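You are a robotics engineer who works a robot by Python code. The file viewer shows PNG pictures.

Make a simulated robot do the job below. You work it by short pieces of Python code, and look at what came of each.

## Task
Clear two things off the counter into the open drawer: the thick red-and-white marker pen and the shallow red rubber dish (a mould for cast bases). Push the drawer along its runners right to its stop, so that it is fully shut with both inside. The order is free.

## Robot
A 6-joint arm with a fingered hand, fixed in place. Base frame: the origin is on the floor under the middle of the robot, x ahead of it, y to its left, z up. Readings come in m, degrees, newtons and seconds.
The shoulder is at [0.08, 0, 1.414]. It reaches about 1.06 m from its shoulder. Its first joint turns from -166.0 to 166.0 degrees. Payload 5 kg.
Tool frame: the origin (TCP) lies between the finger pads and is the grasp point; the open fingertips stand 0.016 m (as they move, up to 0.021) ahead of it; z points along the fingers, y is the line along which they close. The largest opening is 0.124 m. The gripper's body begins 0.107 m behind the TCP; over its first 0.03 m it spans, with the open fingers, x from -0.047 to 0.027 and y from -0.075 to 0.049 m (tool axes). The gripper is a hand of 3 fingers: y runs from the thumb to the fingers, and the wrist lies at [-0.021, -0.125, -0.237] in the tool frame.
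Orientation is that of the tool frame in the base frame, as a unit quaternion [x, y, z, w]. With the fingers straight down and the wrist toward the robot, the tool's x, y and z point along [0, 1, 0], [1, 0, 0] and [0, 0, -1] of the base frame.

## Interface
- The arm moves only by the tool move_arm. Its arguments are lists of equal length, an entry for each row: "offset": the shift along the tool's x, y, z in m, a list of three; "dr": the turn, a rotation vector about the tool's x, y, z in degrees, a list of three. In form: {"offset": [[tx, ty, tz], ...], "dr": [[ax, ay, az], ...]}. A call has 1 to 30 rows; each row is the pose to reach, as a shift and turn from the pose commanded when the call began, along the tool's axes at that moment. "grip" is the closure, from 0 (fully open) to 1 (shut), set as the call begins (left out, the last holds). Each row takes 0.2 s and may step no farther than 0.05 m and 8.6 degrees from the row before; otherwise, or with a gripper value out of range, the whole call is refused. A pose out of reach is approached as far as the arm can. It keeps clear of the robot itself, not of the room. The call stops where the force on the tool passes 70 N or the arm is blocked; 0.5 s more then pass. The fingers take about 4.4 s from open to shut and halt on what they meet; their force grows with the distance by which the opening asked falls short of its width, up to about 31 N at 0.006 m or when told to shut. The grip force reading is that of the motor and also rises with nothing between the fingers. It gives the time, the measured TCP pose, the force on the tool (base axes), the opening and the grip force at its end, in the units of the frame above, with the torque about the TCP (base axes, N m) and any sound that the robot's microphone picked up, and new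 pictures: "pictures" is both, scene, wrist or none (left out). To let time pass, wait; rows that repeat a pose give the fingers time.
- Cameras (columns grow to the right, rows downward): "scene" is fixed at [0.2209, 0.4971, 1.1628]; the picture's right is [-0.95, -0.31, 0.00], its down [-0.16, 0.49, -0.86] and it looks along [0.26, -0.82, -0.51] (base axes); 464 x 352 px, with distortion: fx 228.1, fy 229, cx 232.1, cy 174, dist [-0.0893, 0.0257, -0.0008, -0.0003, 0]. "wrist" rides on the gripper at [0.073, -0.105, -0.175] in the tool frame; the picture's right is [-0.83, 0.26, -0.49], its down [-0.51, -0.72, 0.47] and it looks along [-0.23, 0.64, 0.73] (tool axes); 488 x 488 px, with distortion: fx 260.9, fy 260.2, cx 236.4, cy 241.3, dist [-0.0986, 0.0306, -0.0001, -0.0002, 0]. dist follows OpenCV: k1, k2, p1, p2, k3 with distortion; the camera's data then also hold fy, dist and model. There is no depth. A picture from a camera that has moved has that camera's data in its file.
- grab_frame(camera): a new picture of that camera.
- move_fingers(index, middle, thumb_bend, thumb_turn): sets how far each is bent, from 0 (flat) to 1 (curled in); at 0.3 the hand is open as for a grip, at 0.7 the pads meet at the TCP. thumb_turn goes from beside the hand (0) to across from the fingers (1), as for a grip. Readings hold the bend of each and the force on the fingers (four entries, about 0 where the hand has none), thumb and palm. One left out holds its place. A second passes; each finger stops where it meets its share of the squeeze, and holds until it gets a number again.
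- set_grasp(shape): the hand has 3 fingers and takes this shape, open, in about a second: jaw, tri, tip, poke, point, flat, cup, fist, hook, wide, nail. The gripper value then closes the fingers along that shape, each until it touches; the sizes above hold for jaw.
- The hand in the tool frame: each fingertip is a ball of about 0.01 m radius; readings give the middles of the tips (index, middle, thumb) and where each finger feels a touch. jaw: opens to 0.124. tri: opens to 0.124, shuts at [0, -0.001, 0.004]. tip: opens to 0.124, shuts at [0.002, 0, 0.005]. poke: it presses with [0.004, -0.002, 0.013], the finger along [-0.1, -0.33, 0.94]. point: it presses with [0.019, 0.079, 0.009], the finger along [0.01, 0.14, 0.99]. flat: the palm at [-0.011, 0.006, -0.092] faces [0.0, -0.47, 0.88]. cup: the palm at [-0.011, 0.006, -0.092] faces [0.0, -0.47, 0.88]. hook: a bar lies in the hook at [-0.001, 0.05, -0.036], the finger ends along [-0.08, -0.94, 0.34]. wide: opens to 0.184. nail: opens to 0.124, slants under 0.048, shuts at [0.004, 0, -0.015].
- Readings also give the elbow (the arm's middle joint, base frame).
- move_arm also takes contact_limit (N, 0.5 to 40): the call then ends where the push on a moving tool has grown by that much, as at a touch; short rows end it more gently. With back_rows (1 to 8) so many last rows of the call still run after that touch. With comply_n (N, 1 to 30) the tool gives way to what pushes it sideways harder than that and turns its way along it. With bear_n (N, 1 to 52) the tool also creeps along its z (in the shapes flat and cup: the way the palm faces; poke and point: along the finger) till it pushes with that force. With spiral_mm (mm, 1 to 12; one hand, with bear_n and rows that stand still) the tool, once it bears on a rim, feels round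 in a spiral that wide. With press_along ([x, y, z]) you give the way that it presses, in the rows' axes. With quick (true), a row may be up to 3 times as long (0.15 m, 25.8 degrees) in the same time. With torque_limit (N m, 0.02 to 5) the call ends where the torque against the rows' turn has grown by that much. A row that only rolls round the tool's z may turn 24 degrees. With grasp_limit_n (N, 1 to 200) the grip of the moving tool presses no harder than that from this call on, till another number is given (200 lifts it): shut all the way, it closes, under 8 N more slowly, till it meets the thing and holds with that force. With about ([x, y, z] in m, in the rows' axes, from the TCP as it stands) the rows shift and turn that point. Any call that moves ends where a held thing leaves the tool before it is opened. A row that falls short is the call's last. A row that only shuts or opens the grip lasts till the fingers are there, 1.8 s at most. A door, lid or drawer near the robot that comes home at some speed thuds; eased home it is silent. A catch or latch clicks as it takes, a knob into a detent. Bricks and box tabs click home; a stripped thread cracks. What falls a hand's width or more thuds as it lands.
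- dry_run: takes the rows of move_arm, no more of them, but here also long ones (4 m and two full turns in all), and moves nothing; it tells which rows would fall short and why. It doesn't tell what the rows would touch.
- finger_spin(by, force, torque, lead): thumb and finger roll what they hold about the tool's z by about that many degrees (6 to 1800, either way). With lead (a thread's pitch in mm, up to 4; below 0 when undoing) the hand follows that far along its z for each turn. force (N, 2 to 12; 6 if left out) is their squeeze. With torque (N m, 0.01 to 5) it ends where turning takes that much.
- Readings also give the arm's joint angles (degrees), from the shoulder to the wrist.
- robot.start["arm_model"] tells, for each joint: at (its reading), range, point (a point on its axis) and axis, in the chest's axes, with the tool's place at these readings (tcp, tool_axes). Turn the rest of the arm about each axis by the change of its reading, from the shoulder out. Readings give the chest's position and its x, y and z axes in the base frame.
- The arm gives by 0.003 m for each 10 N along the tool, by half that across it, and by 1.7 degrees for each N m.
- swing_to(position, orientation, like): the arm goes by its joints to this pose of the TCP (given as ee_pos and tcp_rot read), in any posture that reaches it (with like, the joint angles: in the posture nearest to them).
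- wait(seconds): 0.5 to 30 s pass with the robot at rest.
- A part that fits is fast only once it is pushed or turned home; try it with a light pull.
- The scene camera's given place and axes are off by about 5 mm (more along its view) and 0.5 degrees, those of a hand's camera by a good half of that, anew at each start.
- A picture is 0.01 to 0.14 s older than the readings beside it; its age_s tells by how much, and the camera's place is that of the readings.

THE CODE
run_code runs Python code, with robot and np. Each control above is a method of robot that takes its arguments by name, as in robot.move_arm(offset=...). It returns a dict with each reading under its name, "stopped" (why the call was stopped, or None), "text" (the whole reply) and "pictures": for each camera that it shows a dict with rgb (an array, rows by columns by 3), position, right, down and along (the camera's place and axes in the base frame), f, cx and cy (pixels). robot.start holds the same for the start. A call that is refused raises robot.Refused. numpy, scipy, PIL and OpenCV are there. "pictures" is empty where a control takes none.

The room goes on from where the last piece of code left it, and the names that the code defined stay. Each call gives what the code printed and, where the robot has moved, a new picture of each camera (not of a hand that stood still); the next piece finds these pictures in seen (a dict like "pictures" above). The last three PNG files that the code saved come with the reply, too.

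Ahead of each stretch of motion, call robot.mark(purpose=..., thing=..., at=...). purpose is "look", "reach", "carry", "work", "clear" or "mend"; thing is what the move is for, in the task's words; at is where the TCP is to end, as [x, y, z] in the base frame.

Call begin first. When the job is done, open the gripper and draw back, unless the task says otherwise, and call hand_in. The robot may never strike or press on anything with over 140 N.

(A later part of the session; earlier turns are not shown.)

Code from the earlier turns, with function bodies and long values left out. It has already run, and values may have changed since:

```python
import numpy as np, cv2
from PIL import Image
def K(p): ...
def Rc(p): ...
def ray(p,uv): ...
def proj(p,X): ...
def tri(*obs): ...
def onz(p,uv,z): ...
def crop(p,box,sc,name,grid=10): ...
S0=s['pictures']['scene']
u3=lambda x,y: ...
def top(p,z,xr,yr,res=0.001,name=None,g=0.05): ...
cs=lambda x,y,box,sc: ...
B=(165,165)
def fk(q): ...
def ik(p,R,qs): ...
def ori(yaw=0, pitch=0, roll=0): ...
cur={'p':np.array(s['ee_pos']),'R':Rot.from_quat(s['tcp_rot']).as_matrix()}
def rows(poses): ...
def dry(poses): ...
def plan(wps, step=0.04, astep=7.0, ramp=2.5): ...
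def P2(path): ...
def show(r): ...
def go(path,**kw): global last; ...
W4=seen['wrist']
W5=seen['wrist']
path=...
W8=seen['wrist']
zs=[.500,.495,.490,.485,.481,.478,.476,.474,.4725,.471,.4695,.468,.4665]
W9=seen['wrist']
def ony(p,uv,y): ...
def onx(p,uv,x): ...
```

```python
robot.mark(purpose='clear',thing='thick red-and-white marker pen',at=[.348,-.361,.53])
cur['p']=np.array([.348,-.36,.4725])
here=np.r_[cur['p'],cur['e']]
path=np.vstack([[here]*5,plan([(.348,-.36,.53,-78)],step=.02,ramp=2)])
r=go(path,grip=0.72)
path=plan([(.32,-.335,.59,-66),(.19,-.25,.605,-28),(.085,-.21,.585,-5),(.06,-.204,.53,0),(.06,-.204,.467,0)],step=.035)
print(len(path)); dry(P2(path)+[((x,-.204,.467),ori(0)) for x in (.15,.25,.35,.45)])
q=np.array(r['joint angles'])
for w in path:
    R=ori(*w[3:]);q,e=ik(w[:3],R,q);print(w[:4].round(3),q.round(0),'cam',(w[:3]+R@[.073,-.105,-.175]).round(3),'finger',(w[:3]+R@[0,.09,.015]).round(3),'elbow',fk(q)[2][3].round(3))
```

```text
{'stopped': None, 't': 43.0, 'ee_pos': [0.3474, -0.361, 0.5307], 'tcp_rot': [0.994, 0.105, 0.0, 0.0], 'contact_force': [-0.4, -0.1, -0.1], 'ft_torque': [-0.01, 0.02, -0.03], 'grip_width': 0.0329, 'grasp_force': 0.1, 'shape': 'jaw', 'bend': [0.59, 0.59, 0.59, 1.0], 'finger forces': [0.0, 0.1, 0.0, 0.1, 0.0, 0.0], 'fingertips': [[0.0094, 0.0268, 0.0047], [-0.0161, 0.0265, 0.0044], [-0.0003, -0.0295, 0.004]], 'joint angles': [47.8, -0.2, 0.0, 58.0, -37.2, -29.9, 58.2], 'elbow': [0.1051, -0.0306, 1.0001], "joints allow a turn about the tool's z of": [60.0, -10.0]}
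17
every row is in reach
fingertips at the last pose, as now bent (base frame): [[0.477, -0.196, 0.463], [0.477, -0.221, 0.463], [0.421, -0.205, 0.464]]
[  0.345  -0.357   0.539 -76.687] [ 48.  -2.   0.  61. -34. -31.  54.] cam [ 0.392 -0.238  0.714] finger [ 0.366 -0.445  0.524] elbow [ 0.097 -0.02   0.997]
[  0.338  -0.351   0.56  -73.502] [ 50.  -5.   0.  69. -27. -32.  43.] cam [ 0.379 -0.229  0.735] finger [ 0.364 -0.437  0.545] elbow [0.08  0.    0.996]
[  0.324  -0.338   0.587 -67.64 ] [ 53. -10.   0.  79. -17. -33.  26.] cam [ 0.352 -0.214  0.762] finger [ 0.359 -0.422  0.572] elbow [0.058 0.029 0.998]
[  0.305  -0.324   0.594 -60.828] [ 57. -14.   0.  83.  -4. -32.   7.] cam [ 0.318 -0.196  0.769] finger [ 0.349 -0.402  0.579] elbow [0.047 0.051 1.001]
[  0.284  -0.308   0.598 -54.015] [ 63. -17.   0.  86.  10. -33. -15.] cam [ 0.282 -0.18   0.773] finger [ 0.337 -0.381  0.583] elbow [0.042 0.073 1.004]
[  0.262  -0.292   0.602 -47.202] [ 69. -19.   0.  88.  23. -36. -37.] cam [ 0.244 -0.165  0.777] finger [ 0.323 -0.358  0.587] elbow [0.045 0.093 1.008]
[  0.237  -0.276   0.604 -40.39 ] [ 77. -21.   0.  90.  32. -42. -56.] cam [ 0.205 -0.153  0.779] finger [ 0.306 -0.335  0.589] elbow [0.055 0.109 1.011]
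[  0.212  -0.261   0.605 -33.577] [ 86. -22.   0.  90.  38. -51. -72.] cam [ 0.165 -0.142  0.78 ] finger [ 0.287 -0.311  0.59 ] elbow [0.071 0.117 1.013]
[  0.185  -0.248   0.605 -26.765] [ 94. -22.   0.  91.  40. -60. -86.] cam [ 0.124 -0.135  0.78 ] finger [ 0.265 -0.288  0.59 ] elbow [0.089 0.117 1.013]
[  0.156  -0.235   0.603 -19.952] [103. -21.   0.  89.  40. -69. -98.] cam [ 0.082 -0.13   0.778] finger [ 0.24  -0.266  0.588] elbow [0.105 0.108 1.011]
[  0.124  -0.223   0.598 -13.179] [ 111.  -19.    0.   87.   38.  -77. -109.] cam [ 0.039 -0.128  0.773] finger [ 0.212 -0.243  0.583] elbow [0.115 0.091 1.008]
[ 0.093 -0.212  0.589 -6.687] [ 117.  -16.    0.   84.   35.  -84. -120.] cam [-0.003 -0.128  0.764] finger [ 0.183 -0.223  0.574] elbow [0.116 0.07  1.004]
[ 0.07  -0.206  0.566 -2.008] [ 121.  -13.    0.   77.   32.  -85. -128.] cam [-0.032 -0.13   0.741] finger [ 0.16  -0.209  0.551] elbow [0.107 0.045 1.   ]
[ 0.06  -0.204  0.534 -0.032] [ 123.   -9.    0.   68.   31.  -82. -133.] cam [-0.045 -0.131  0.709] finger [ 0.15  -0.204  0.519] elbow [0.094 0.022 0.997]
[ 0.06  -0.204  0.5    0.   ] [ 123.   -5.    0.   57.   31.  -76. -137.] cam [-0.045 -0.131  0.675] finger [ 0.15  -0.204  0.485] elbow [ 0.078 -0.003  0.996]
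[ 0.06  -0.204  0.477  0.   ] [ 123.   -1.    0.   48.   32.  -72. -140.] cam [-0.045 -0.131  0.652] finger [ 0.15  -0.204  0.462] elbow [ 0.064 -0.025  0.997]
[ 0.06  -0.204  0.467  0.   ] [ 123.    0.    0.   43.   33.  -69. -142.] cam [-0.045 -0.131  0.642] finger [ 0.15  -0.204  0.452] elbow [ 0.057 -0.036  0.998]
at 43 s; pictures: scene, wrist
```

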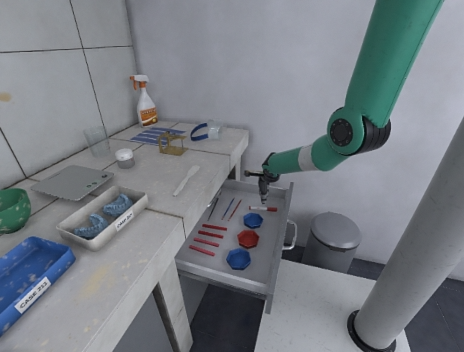

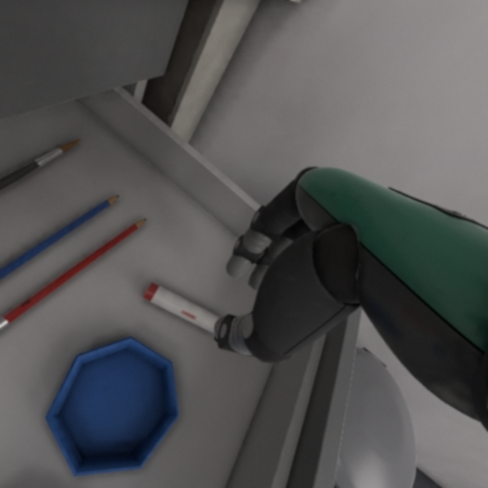

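```python
robot.mark(purpose='reach',thing='drawer',at=[.06,-.204,.467])
r=go(path,grip=0.0,grasp_limit_n=200)
crop(robot.grab_frame(camera='scene')['pictures']['scene'],(240,150,400,310),7,'a.png')
```

```text
{'stopped': None, 't': 46.9, 'ee_pos': [0.0603, -0.2062, 0.4664], 'tcp_rot': [0.708, 0.706, -0.001, 0.0], 'contact_force': [-0.8, -0.8, -0.5], 'ft_torque': [0.04, 0.01, 0.01], 'grip_width': 0.1166, 'grasp_force': 0.1, 'shape': 'jaw', 'bend': [0.3, 0.3, 0.34, 0.97], 'finger forces': [0.1, 0.1, 0.0, 0.1, 0.0, 0.1], 'fingertips': [[0.0091, 0.071, 0.003], [-0.0156, 0.0712, 0.0052], [0.0001, -0.0724, 0.0022]], 'joint angles': [122.4, 0.7, 0.0, 42.6, 33.0, -68.8, -141.5], 'elbow': [0.0538, -0.0387, 0.9998], "joints allow a turn about the tool's z of": [90.0, -70.0]}
at 48 s; pictures: scene, wrist, a.png
```

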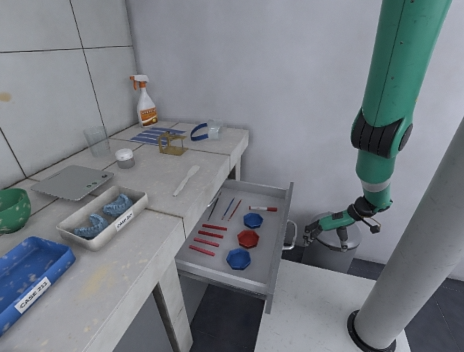

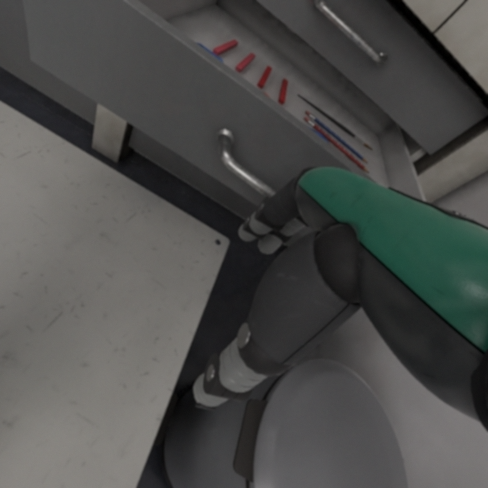

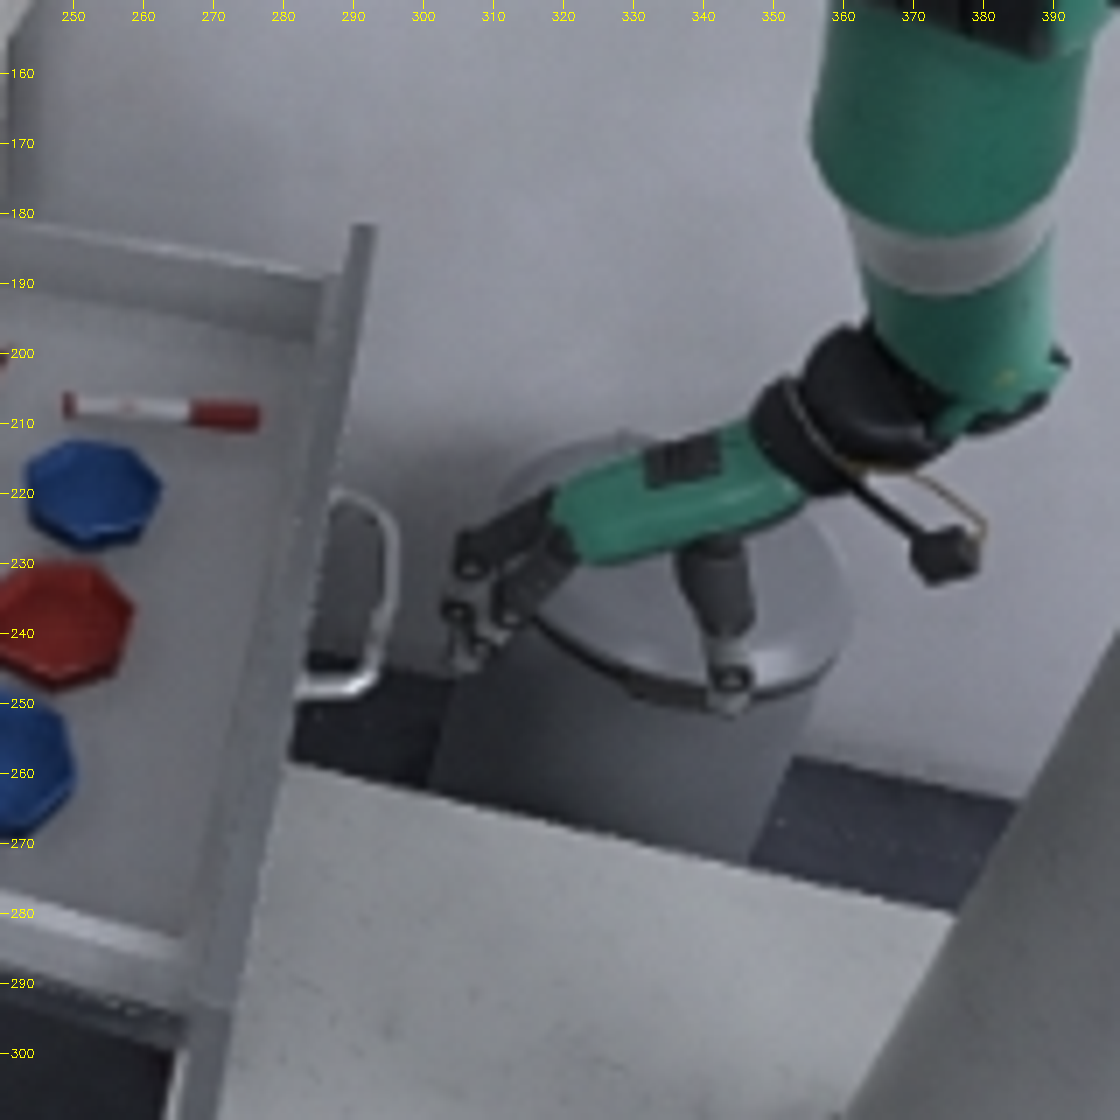

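```python
W10=seen['wrist']
print(onx(W10,(226,137),.221),onx(W10,(255,183),.18))
robot.mark(purpose='work',thing='drawer',at=[.425,-.204,.467])
r=go(np.array([[x,-.204,.467,0,0,0] for x in np.arange(.065,.1151,.005)]),contact_limit=25)
```

```text
[ 0.221  -0.1307  0.4815] [ 0.18   -0.1814  0.4812]
{'stopped': None, 't': 51.2, 'ee_pos': [0.1138, -0.2063, 0.4678], 'tcp_rot': [0.708, 0.706, -0.002, -0.001], 'contact_force': [-5.0, 0.3, -0.3], 'ft_torque': [0.01, -0.01, -0.05], 'grip_width': 0.1166, 'grasp_force': 0.0, 'shape': 'jaw', 'bend': [0.3, 0.29, 0.34, 0.97], 'finger forces': [0.1, 4.5, 0.0, 0.1, 0.0, 0.1], 'fingertips': [[0.0091, 0.071, 0.003], [-0.0142, 0.0731, 0.0045], [0.0001, -0.0724, 0.0022]], 'touch': [None, [-0.0142, 0.0915, -0.0134], None], 'joint angles': [111.8, -3.3, 0.0, 47.6, 37.8, -65.2, -134.4], 'elbow': [0.0716, -0.0146, 0.995], "joints allow a turn about the tool's z of": [80.0, -80.0]}
at 52 s; pictures: scene, wrist
```

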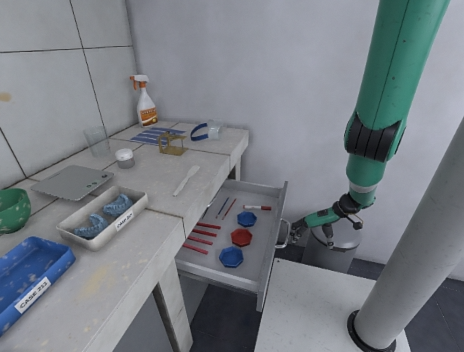

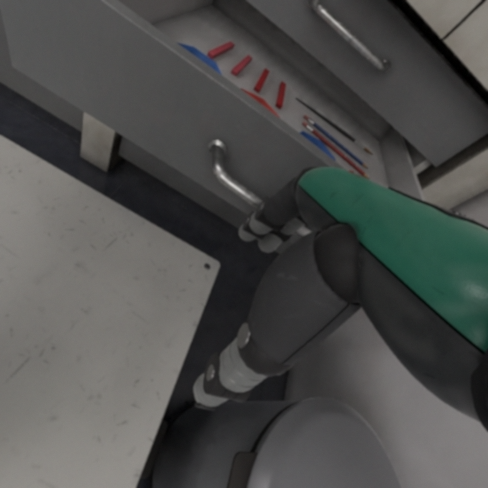

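```python
path=plan([(.388,-.204,.467,0)],step=.016,ramp=4)
print(len(path))
r=go(path)
```

```text
21
{'stopped': None, 't': 58.2, 'ee_pos': [0.3856, -0.204, 0.4662], 'tcp_rot': [0.71, 0.704, 0.0, 0.0], 'contact_force': [-4.1, -1.9, 0.6], 'ft_torque': [-0.02, -0.18, -0.22], 'grip_width': 0.1167, 'grasp_force': 0.0, 'shape': 'jaw', 'bend': [0.3, 0.3, 0.34, 0.97], 'finger forces': [0.1, 4.4, 0.2, 0.0, 0.1, 0.1], 'fingertips': [[0.0091, 0.071, 0.003], [-0.0149, 0.0725, 0.0051], [0.0001, -0.0724, 0.0022]], 'touch': [None, [-0.0135, 0.0912, -0.0129], None], 'joint angles': [51.1, 4.1, 0.0, 38.4, 61.2, -32.2, -101.3], 'elbow': [0.1227, -0.0536, 1.0042], "joints allow a turn about the tool's z of": [20.0, -20.0]}
at 59 s; pictures: scene, wrist
```

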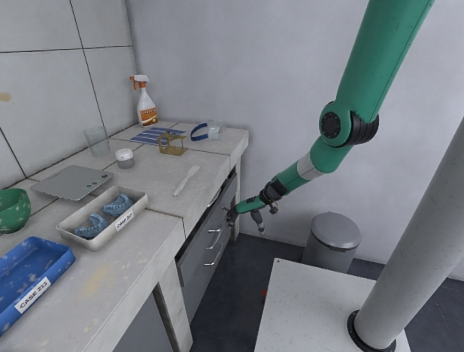

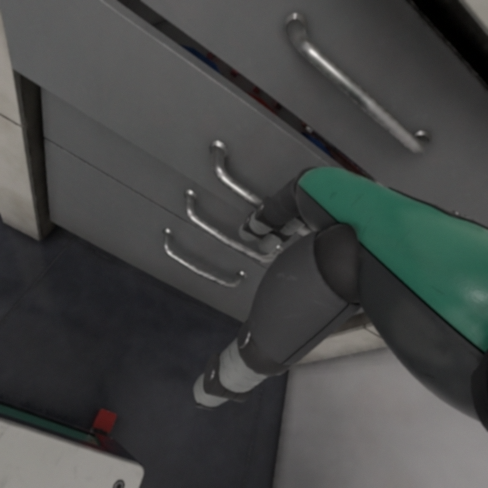

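```python
W11=seen['wrist']
xs=list(np.arange(.392,.4121,.004))+list(np.arange(.414,.4401,.002))
r=go(np.array([[x,-.204,.467,0,0,0] for x in xs]),contact_limit=10,pictures='both')
print(r['text'])
Image.fromarray(r['pictures']['wrist']['rgb']).resize((1464,1464),Image.BICUBIC).save('a.png')
crop(r['pictures']['scene'],(160,160,320,330),7,'b.png')
```

```text
{'stopped': "stopped in row 18: the force on the tool changed by as much as was asked; the commanded pose now lies on the row's line, as far along as the tool got", 't': 64.7, 'ee_pos': [0.426, -0.2041, 0.4673], 'tcp_rot': [0.71, 0.704, 0.003, 0.003], 'contact_force': [-7.5, -1.2, 2.2], 'ft_torque': [-0.07, -0.33, -0.1], 'grip_width': 0.1167, 'grasp_force': 0.0, 'shape': 'jaw', 'bend': [0.3, 0.31, 0.34, 0.97], 'finger forces': [0.0, 7.8, 0.1, 0.1, 0.0, 0.1], 'fingertips': [[0.0091, 0.071, 0.003], [-0.0158, 0.0698, 0.0051], [0.0001, -0.0724, 0.0022]], 'touch': [None, [-0.0151, 0.0884, -0.0115], None], 'joint angles': [45.6, 9.4, 0.0, 30.5, 67.3, -27.9, -103.4], 'elbow': [0.1552, -0.0774, 1.0133], "joints allow a turn about the tool's z of": [20.0, -10.0], 'heard': 'click', 'stopped in row 18': "the force on the tool changed by as much as was asked; the commanded pose now lies on the row's line, as far along as the tool got"}
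t: 64.7
ee_pos: [0.426, -0.2041, 0.4673]
tcp_rot: [0.71, 0.704, 0.003, 0.003]
contact_force: [-7.5, -1.2, 2.2]
ft_torque: [-0.07, -0.33, -0.1]
grip_width: 0.1167
grasp_force: 0.0
shape: jaw
bend: [0.3, 0.31, 0.34, 0.97]
finger forces: [0.0, 7.8, 0.1, 0.1, 0.0, 0.1]
fingertips: [[0.0091, 0.071, 0.003], [-0.0158, 0.0698, 0.0051], [0.0001, -0.0724, 0.0022]]
touch: [-, [-0.0151, 0.0884, -0.0115], -]
joint angles: [45.6, 9.4, 0.0, 30.5, 67.3, -27.9, -103.4]
elbow: [0.1552, -0.0774, 1.0133]
joints allow a turn about the tool's z of: [20.0, -10.0]
chest position: [-0.0003, 0.0, 1.4128]
chest axes: [[1.0, -0.0003, 0.0002], [0.0003, 1.0, 0.0], [-0.0002, 0.0, 1.0]]
heard: click
stopped in row 18: the force on the tool changed by as much as was asked; the commanded pose now lies on the row's line, as far along as the tool got
at 65 s; pictures: scene, wrist, a.png, b.png
```

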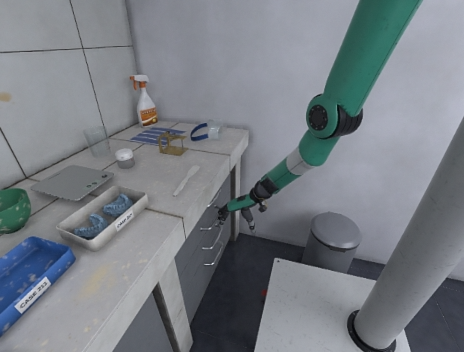

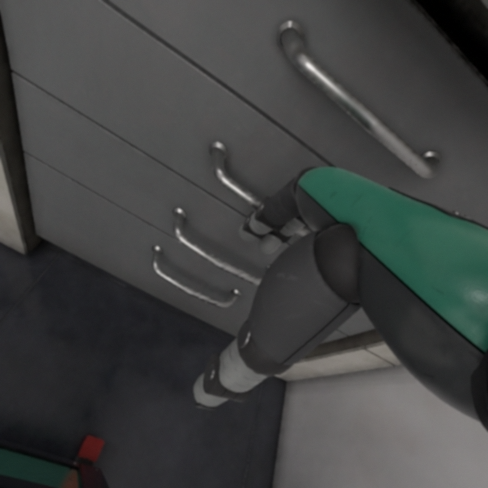

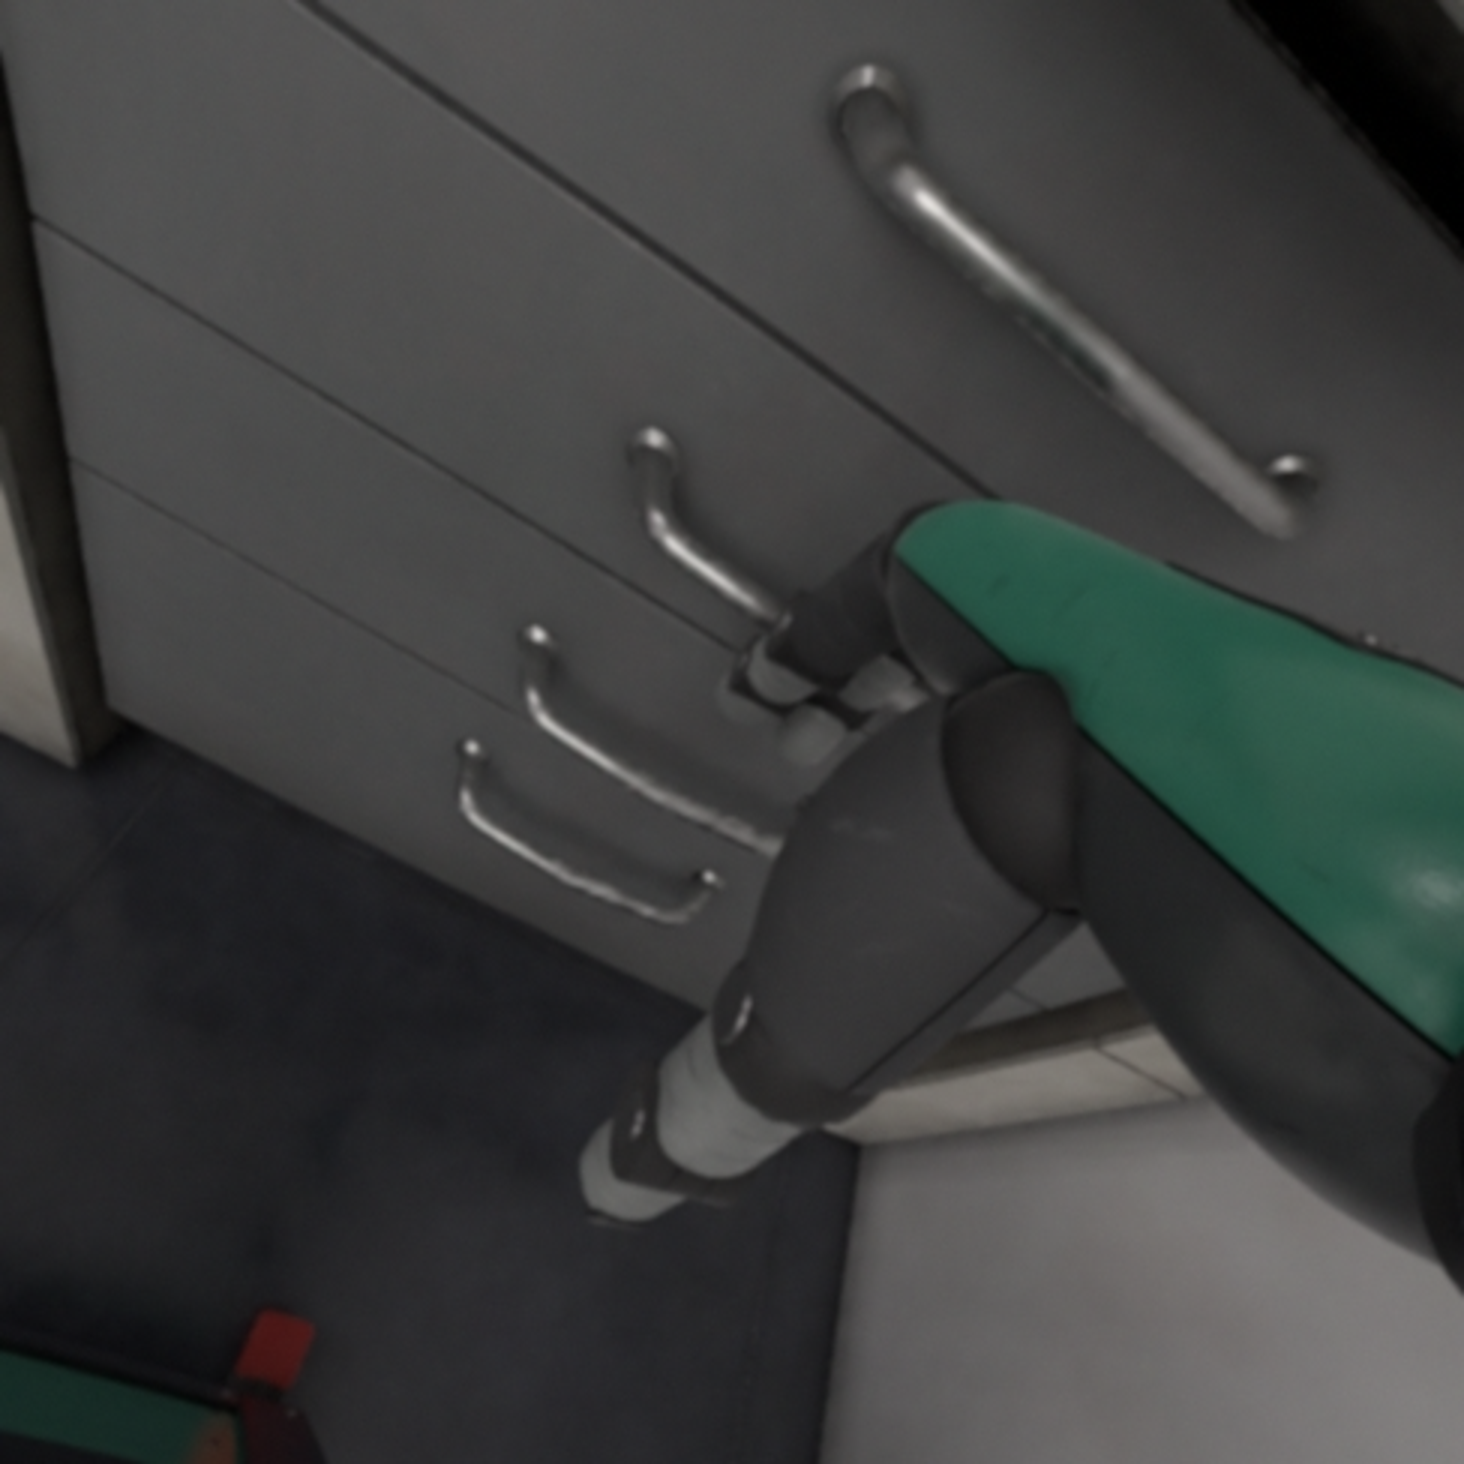

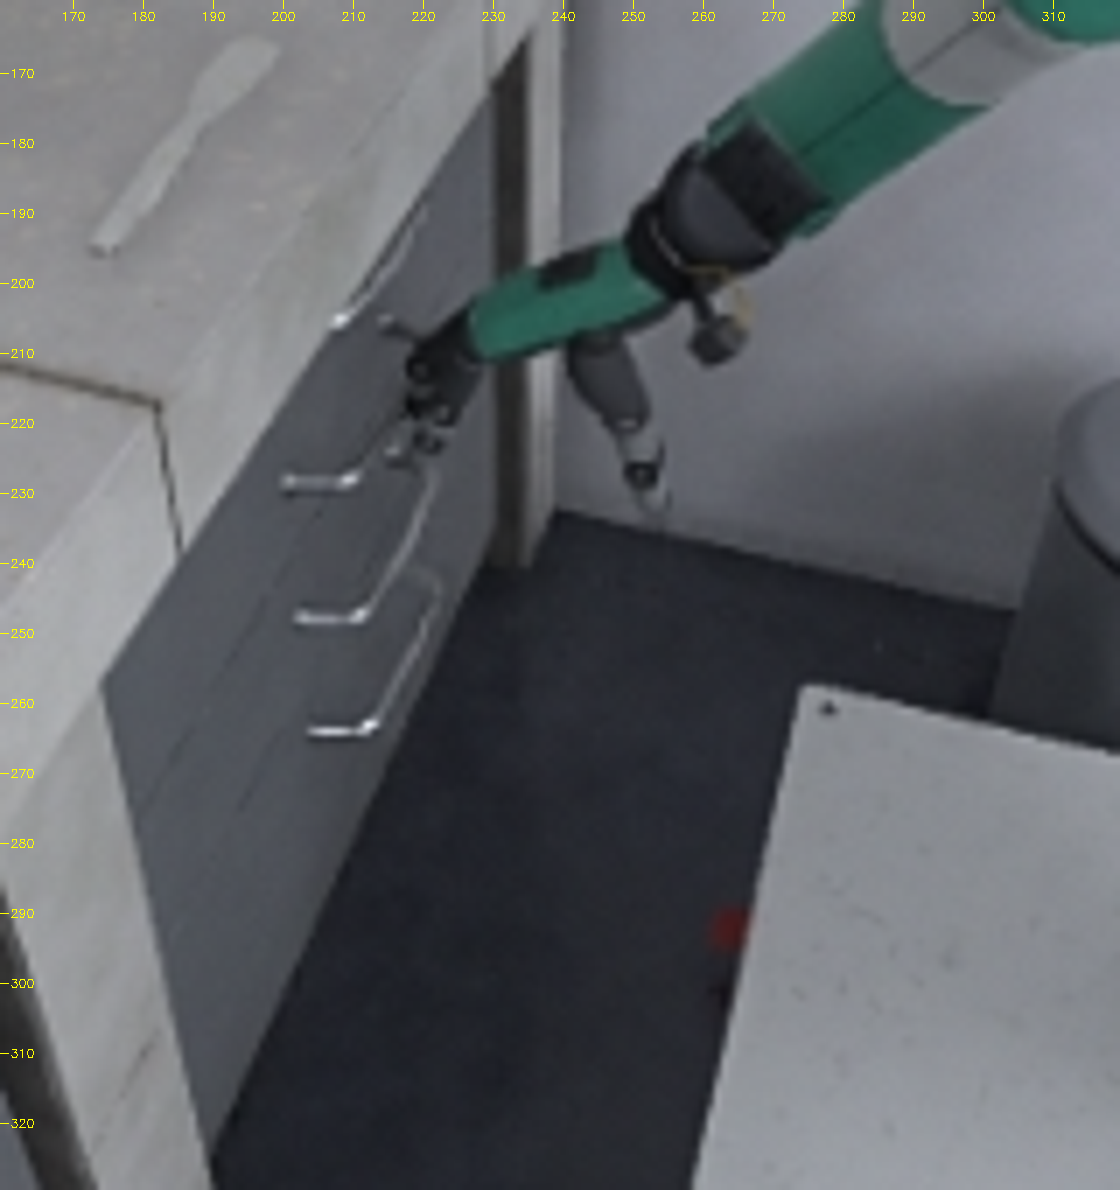

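```python
robot.mark(purpose='clear',thing='drawer',at=[.31,-.21,.56])
r=go(plan([(.39,-.204,.475,0),(.31,-.21,.56,0)],step=.03),pictures='both')
p=r['pictures']
Image.fromarray(p['wrist']['rgb']).resize((1220,1220),Image.BICUBIC).save('a.png')
Image.fromarray(np.vstack([S0['rgb'],p['scene']['rgb']])).resize((928,1408),Image.BICUBIC).save('b.png')
```

```text
{'stopped': None, 't': 68.1, 'ee_pos': [0.3124, -0.2113, 0.5606], 'tcp_rot': [0.708, 0.707, 0.001, 0.002], 'contact_force': [-0.3, 0.1, -0.2], 'ft_torque': [-0.02, -0.03, -0.02], 'grip_width': 0.1167, 'grasp_force': 0.0, 'shape': 'jaw', 'bend': [0.3, 0.3, 0.34, 0.97], 'finger forces': [0.1, 0.0, 0.1, 0.1, 0.0, 0.0], 'fingertips': [[0.0091, 0.071, 0.003], [-0.0163, 0.0713, 0.0053], [0.0001, -0.0724, 0.0022]], 'joint angles': [65.2, -13.1, 0.0, 76.0, 42.8, -53.8, -88.5], 'elbow': [0.0595, 0.0488, 1.0024], "joints allow a turn about the tool's z of": [30.0, -130.0]}
at 69 s; pictures: scene, wrist, a.png, b.png
```

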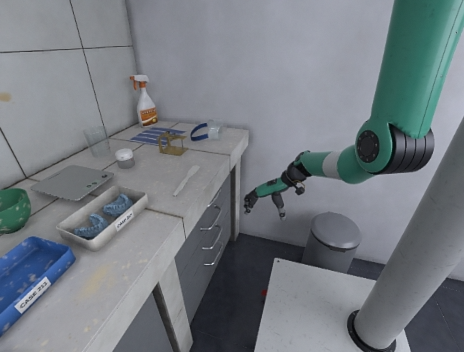

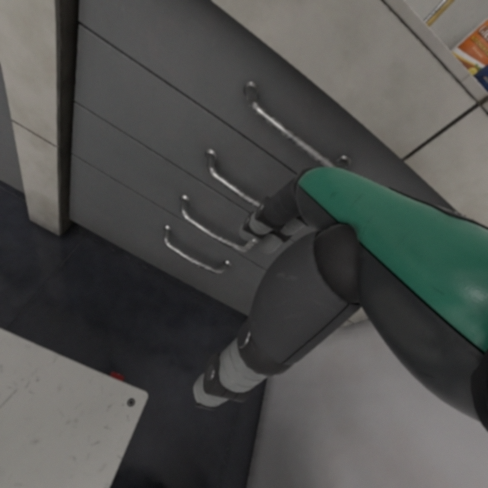

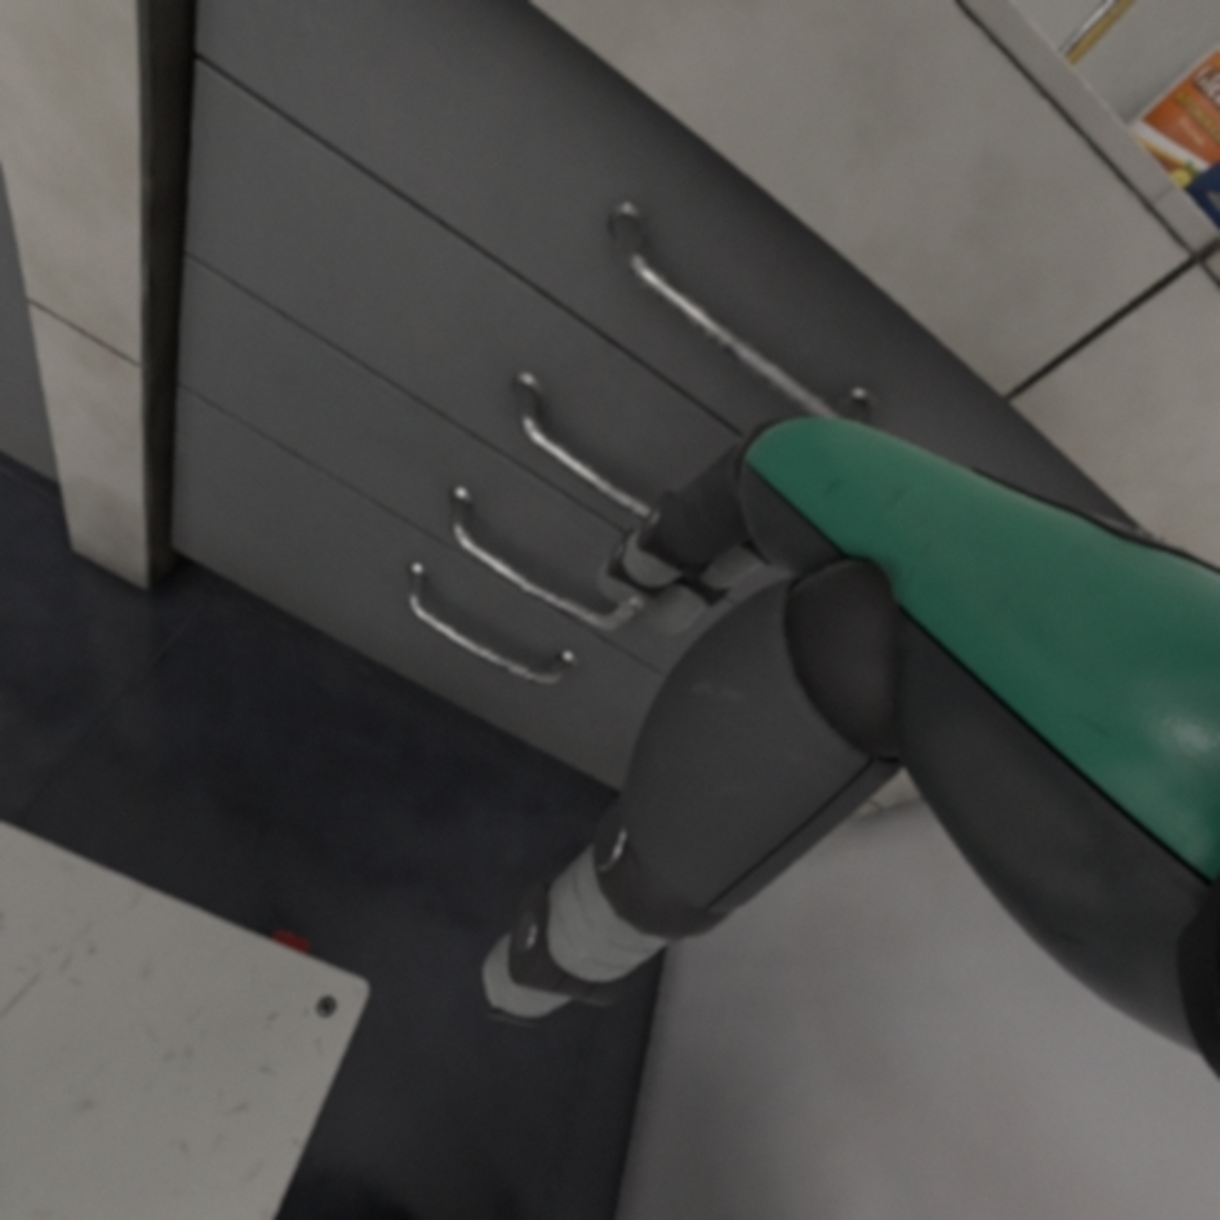

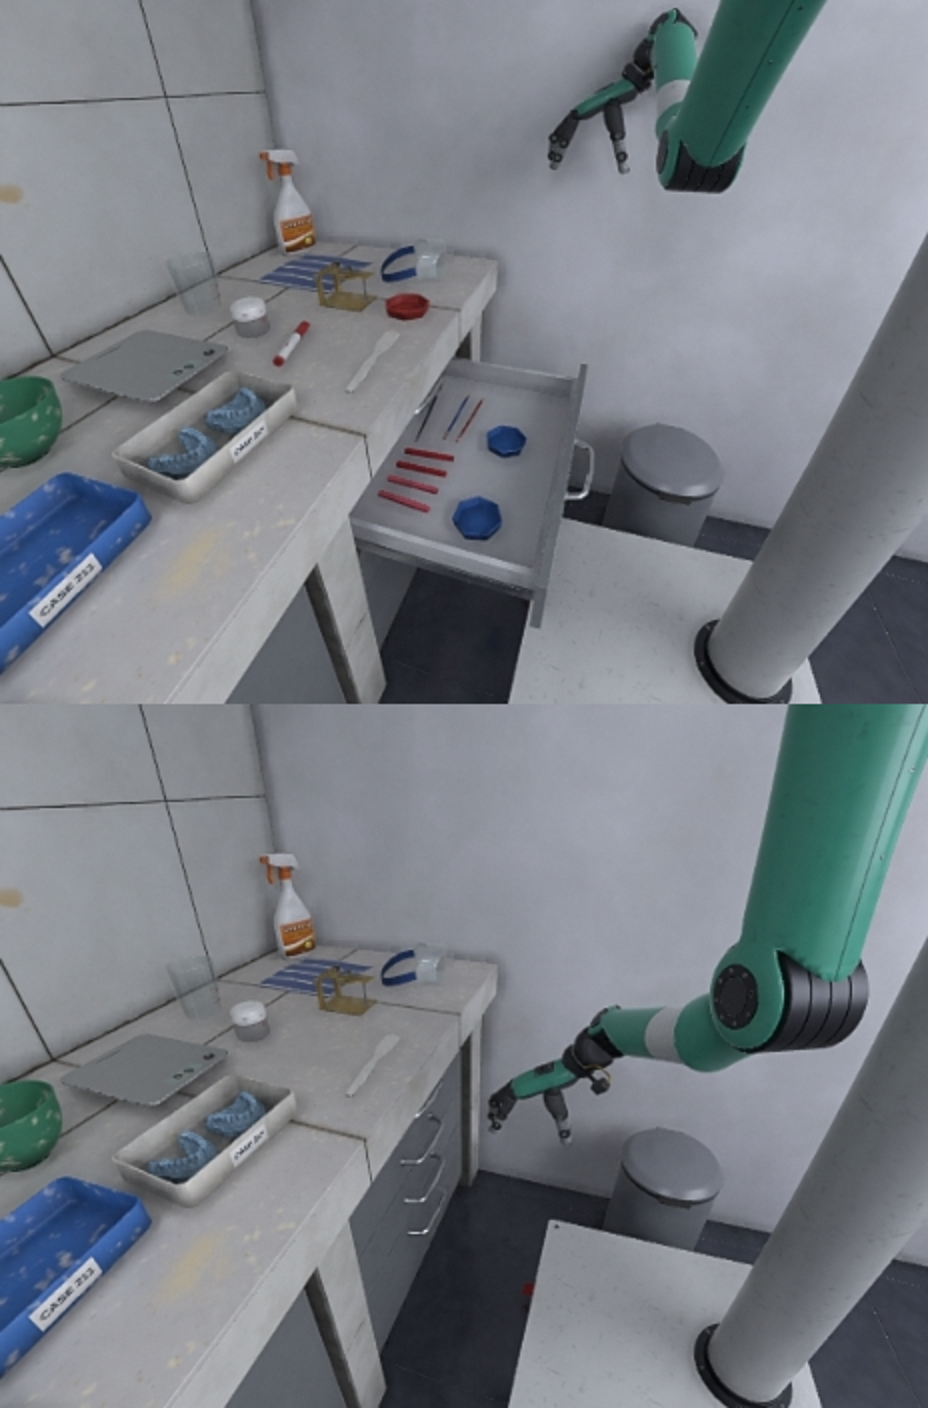

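Request:
hand_in()

```text
Handed in.
```

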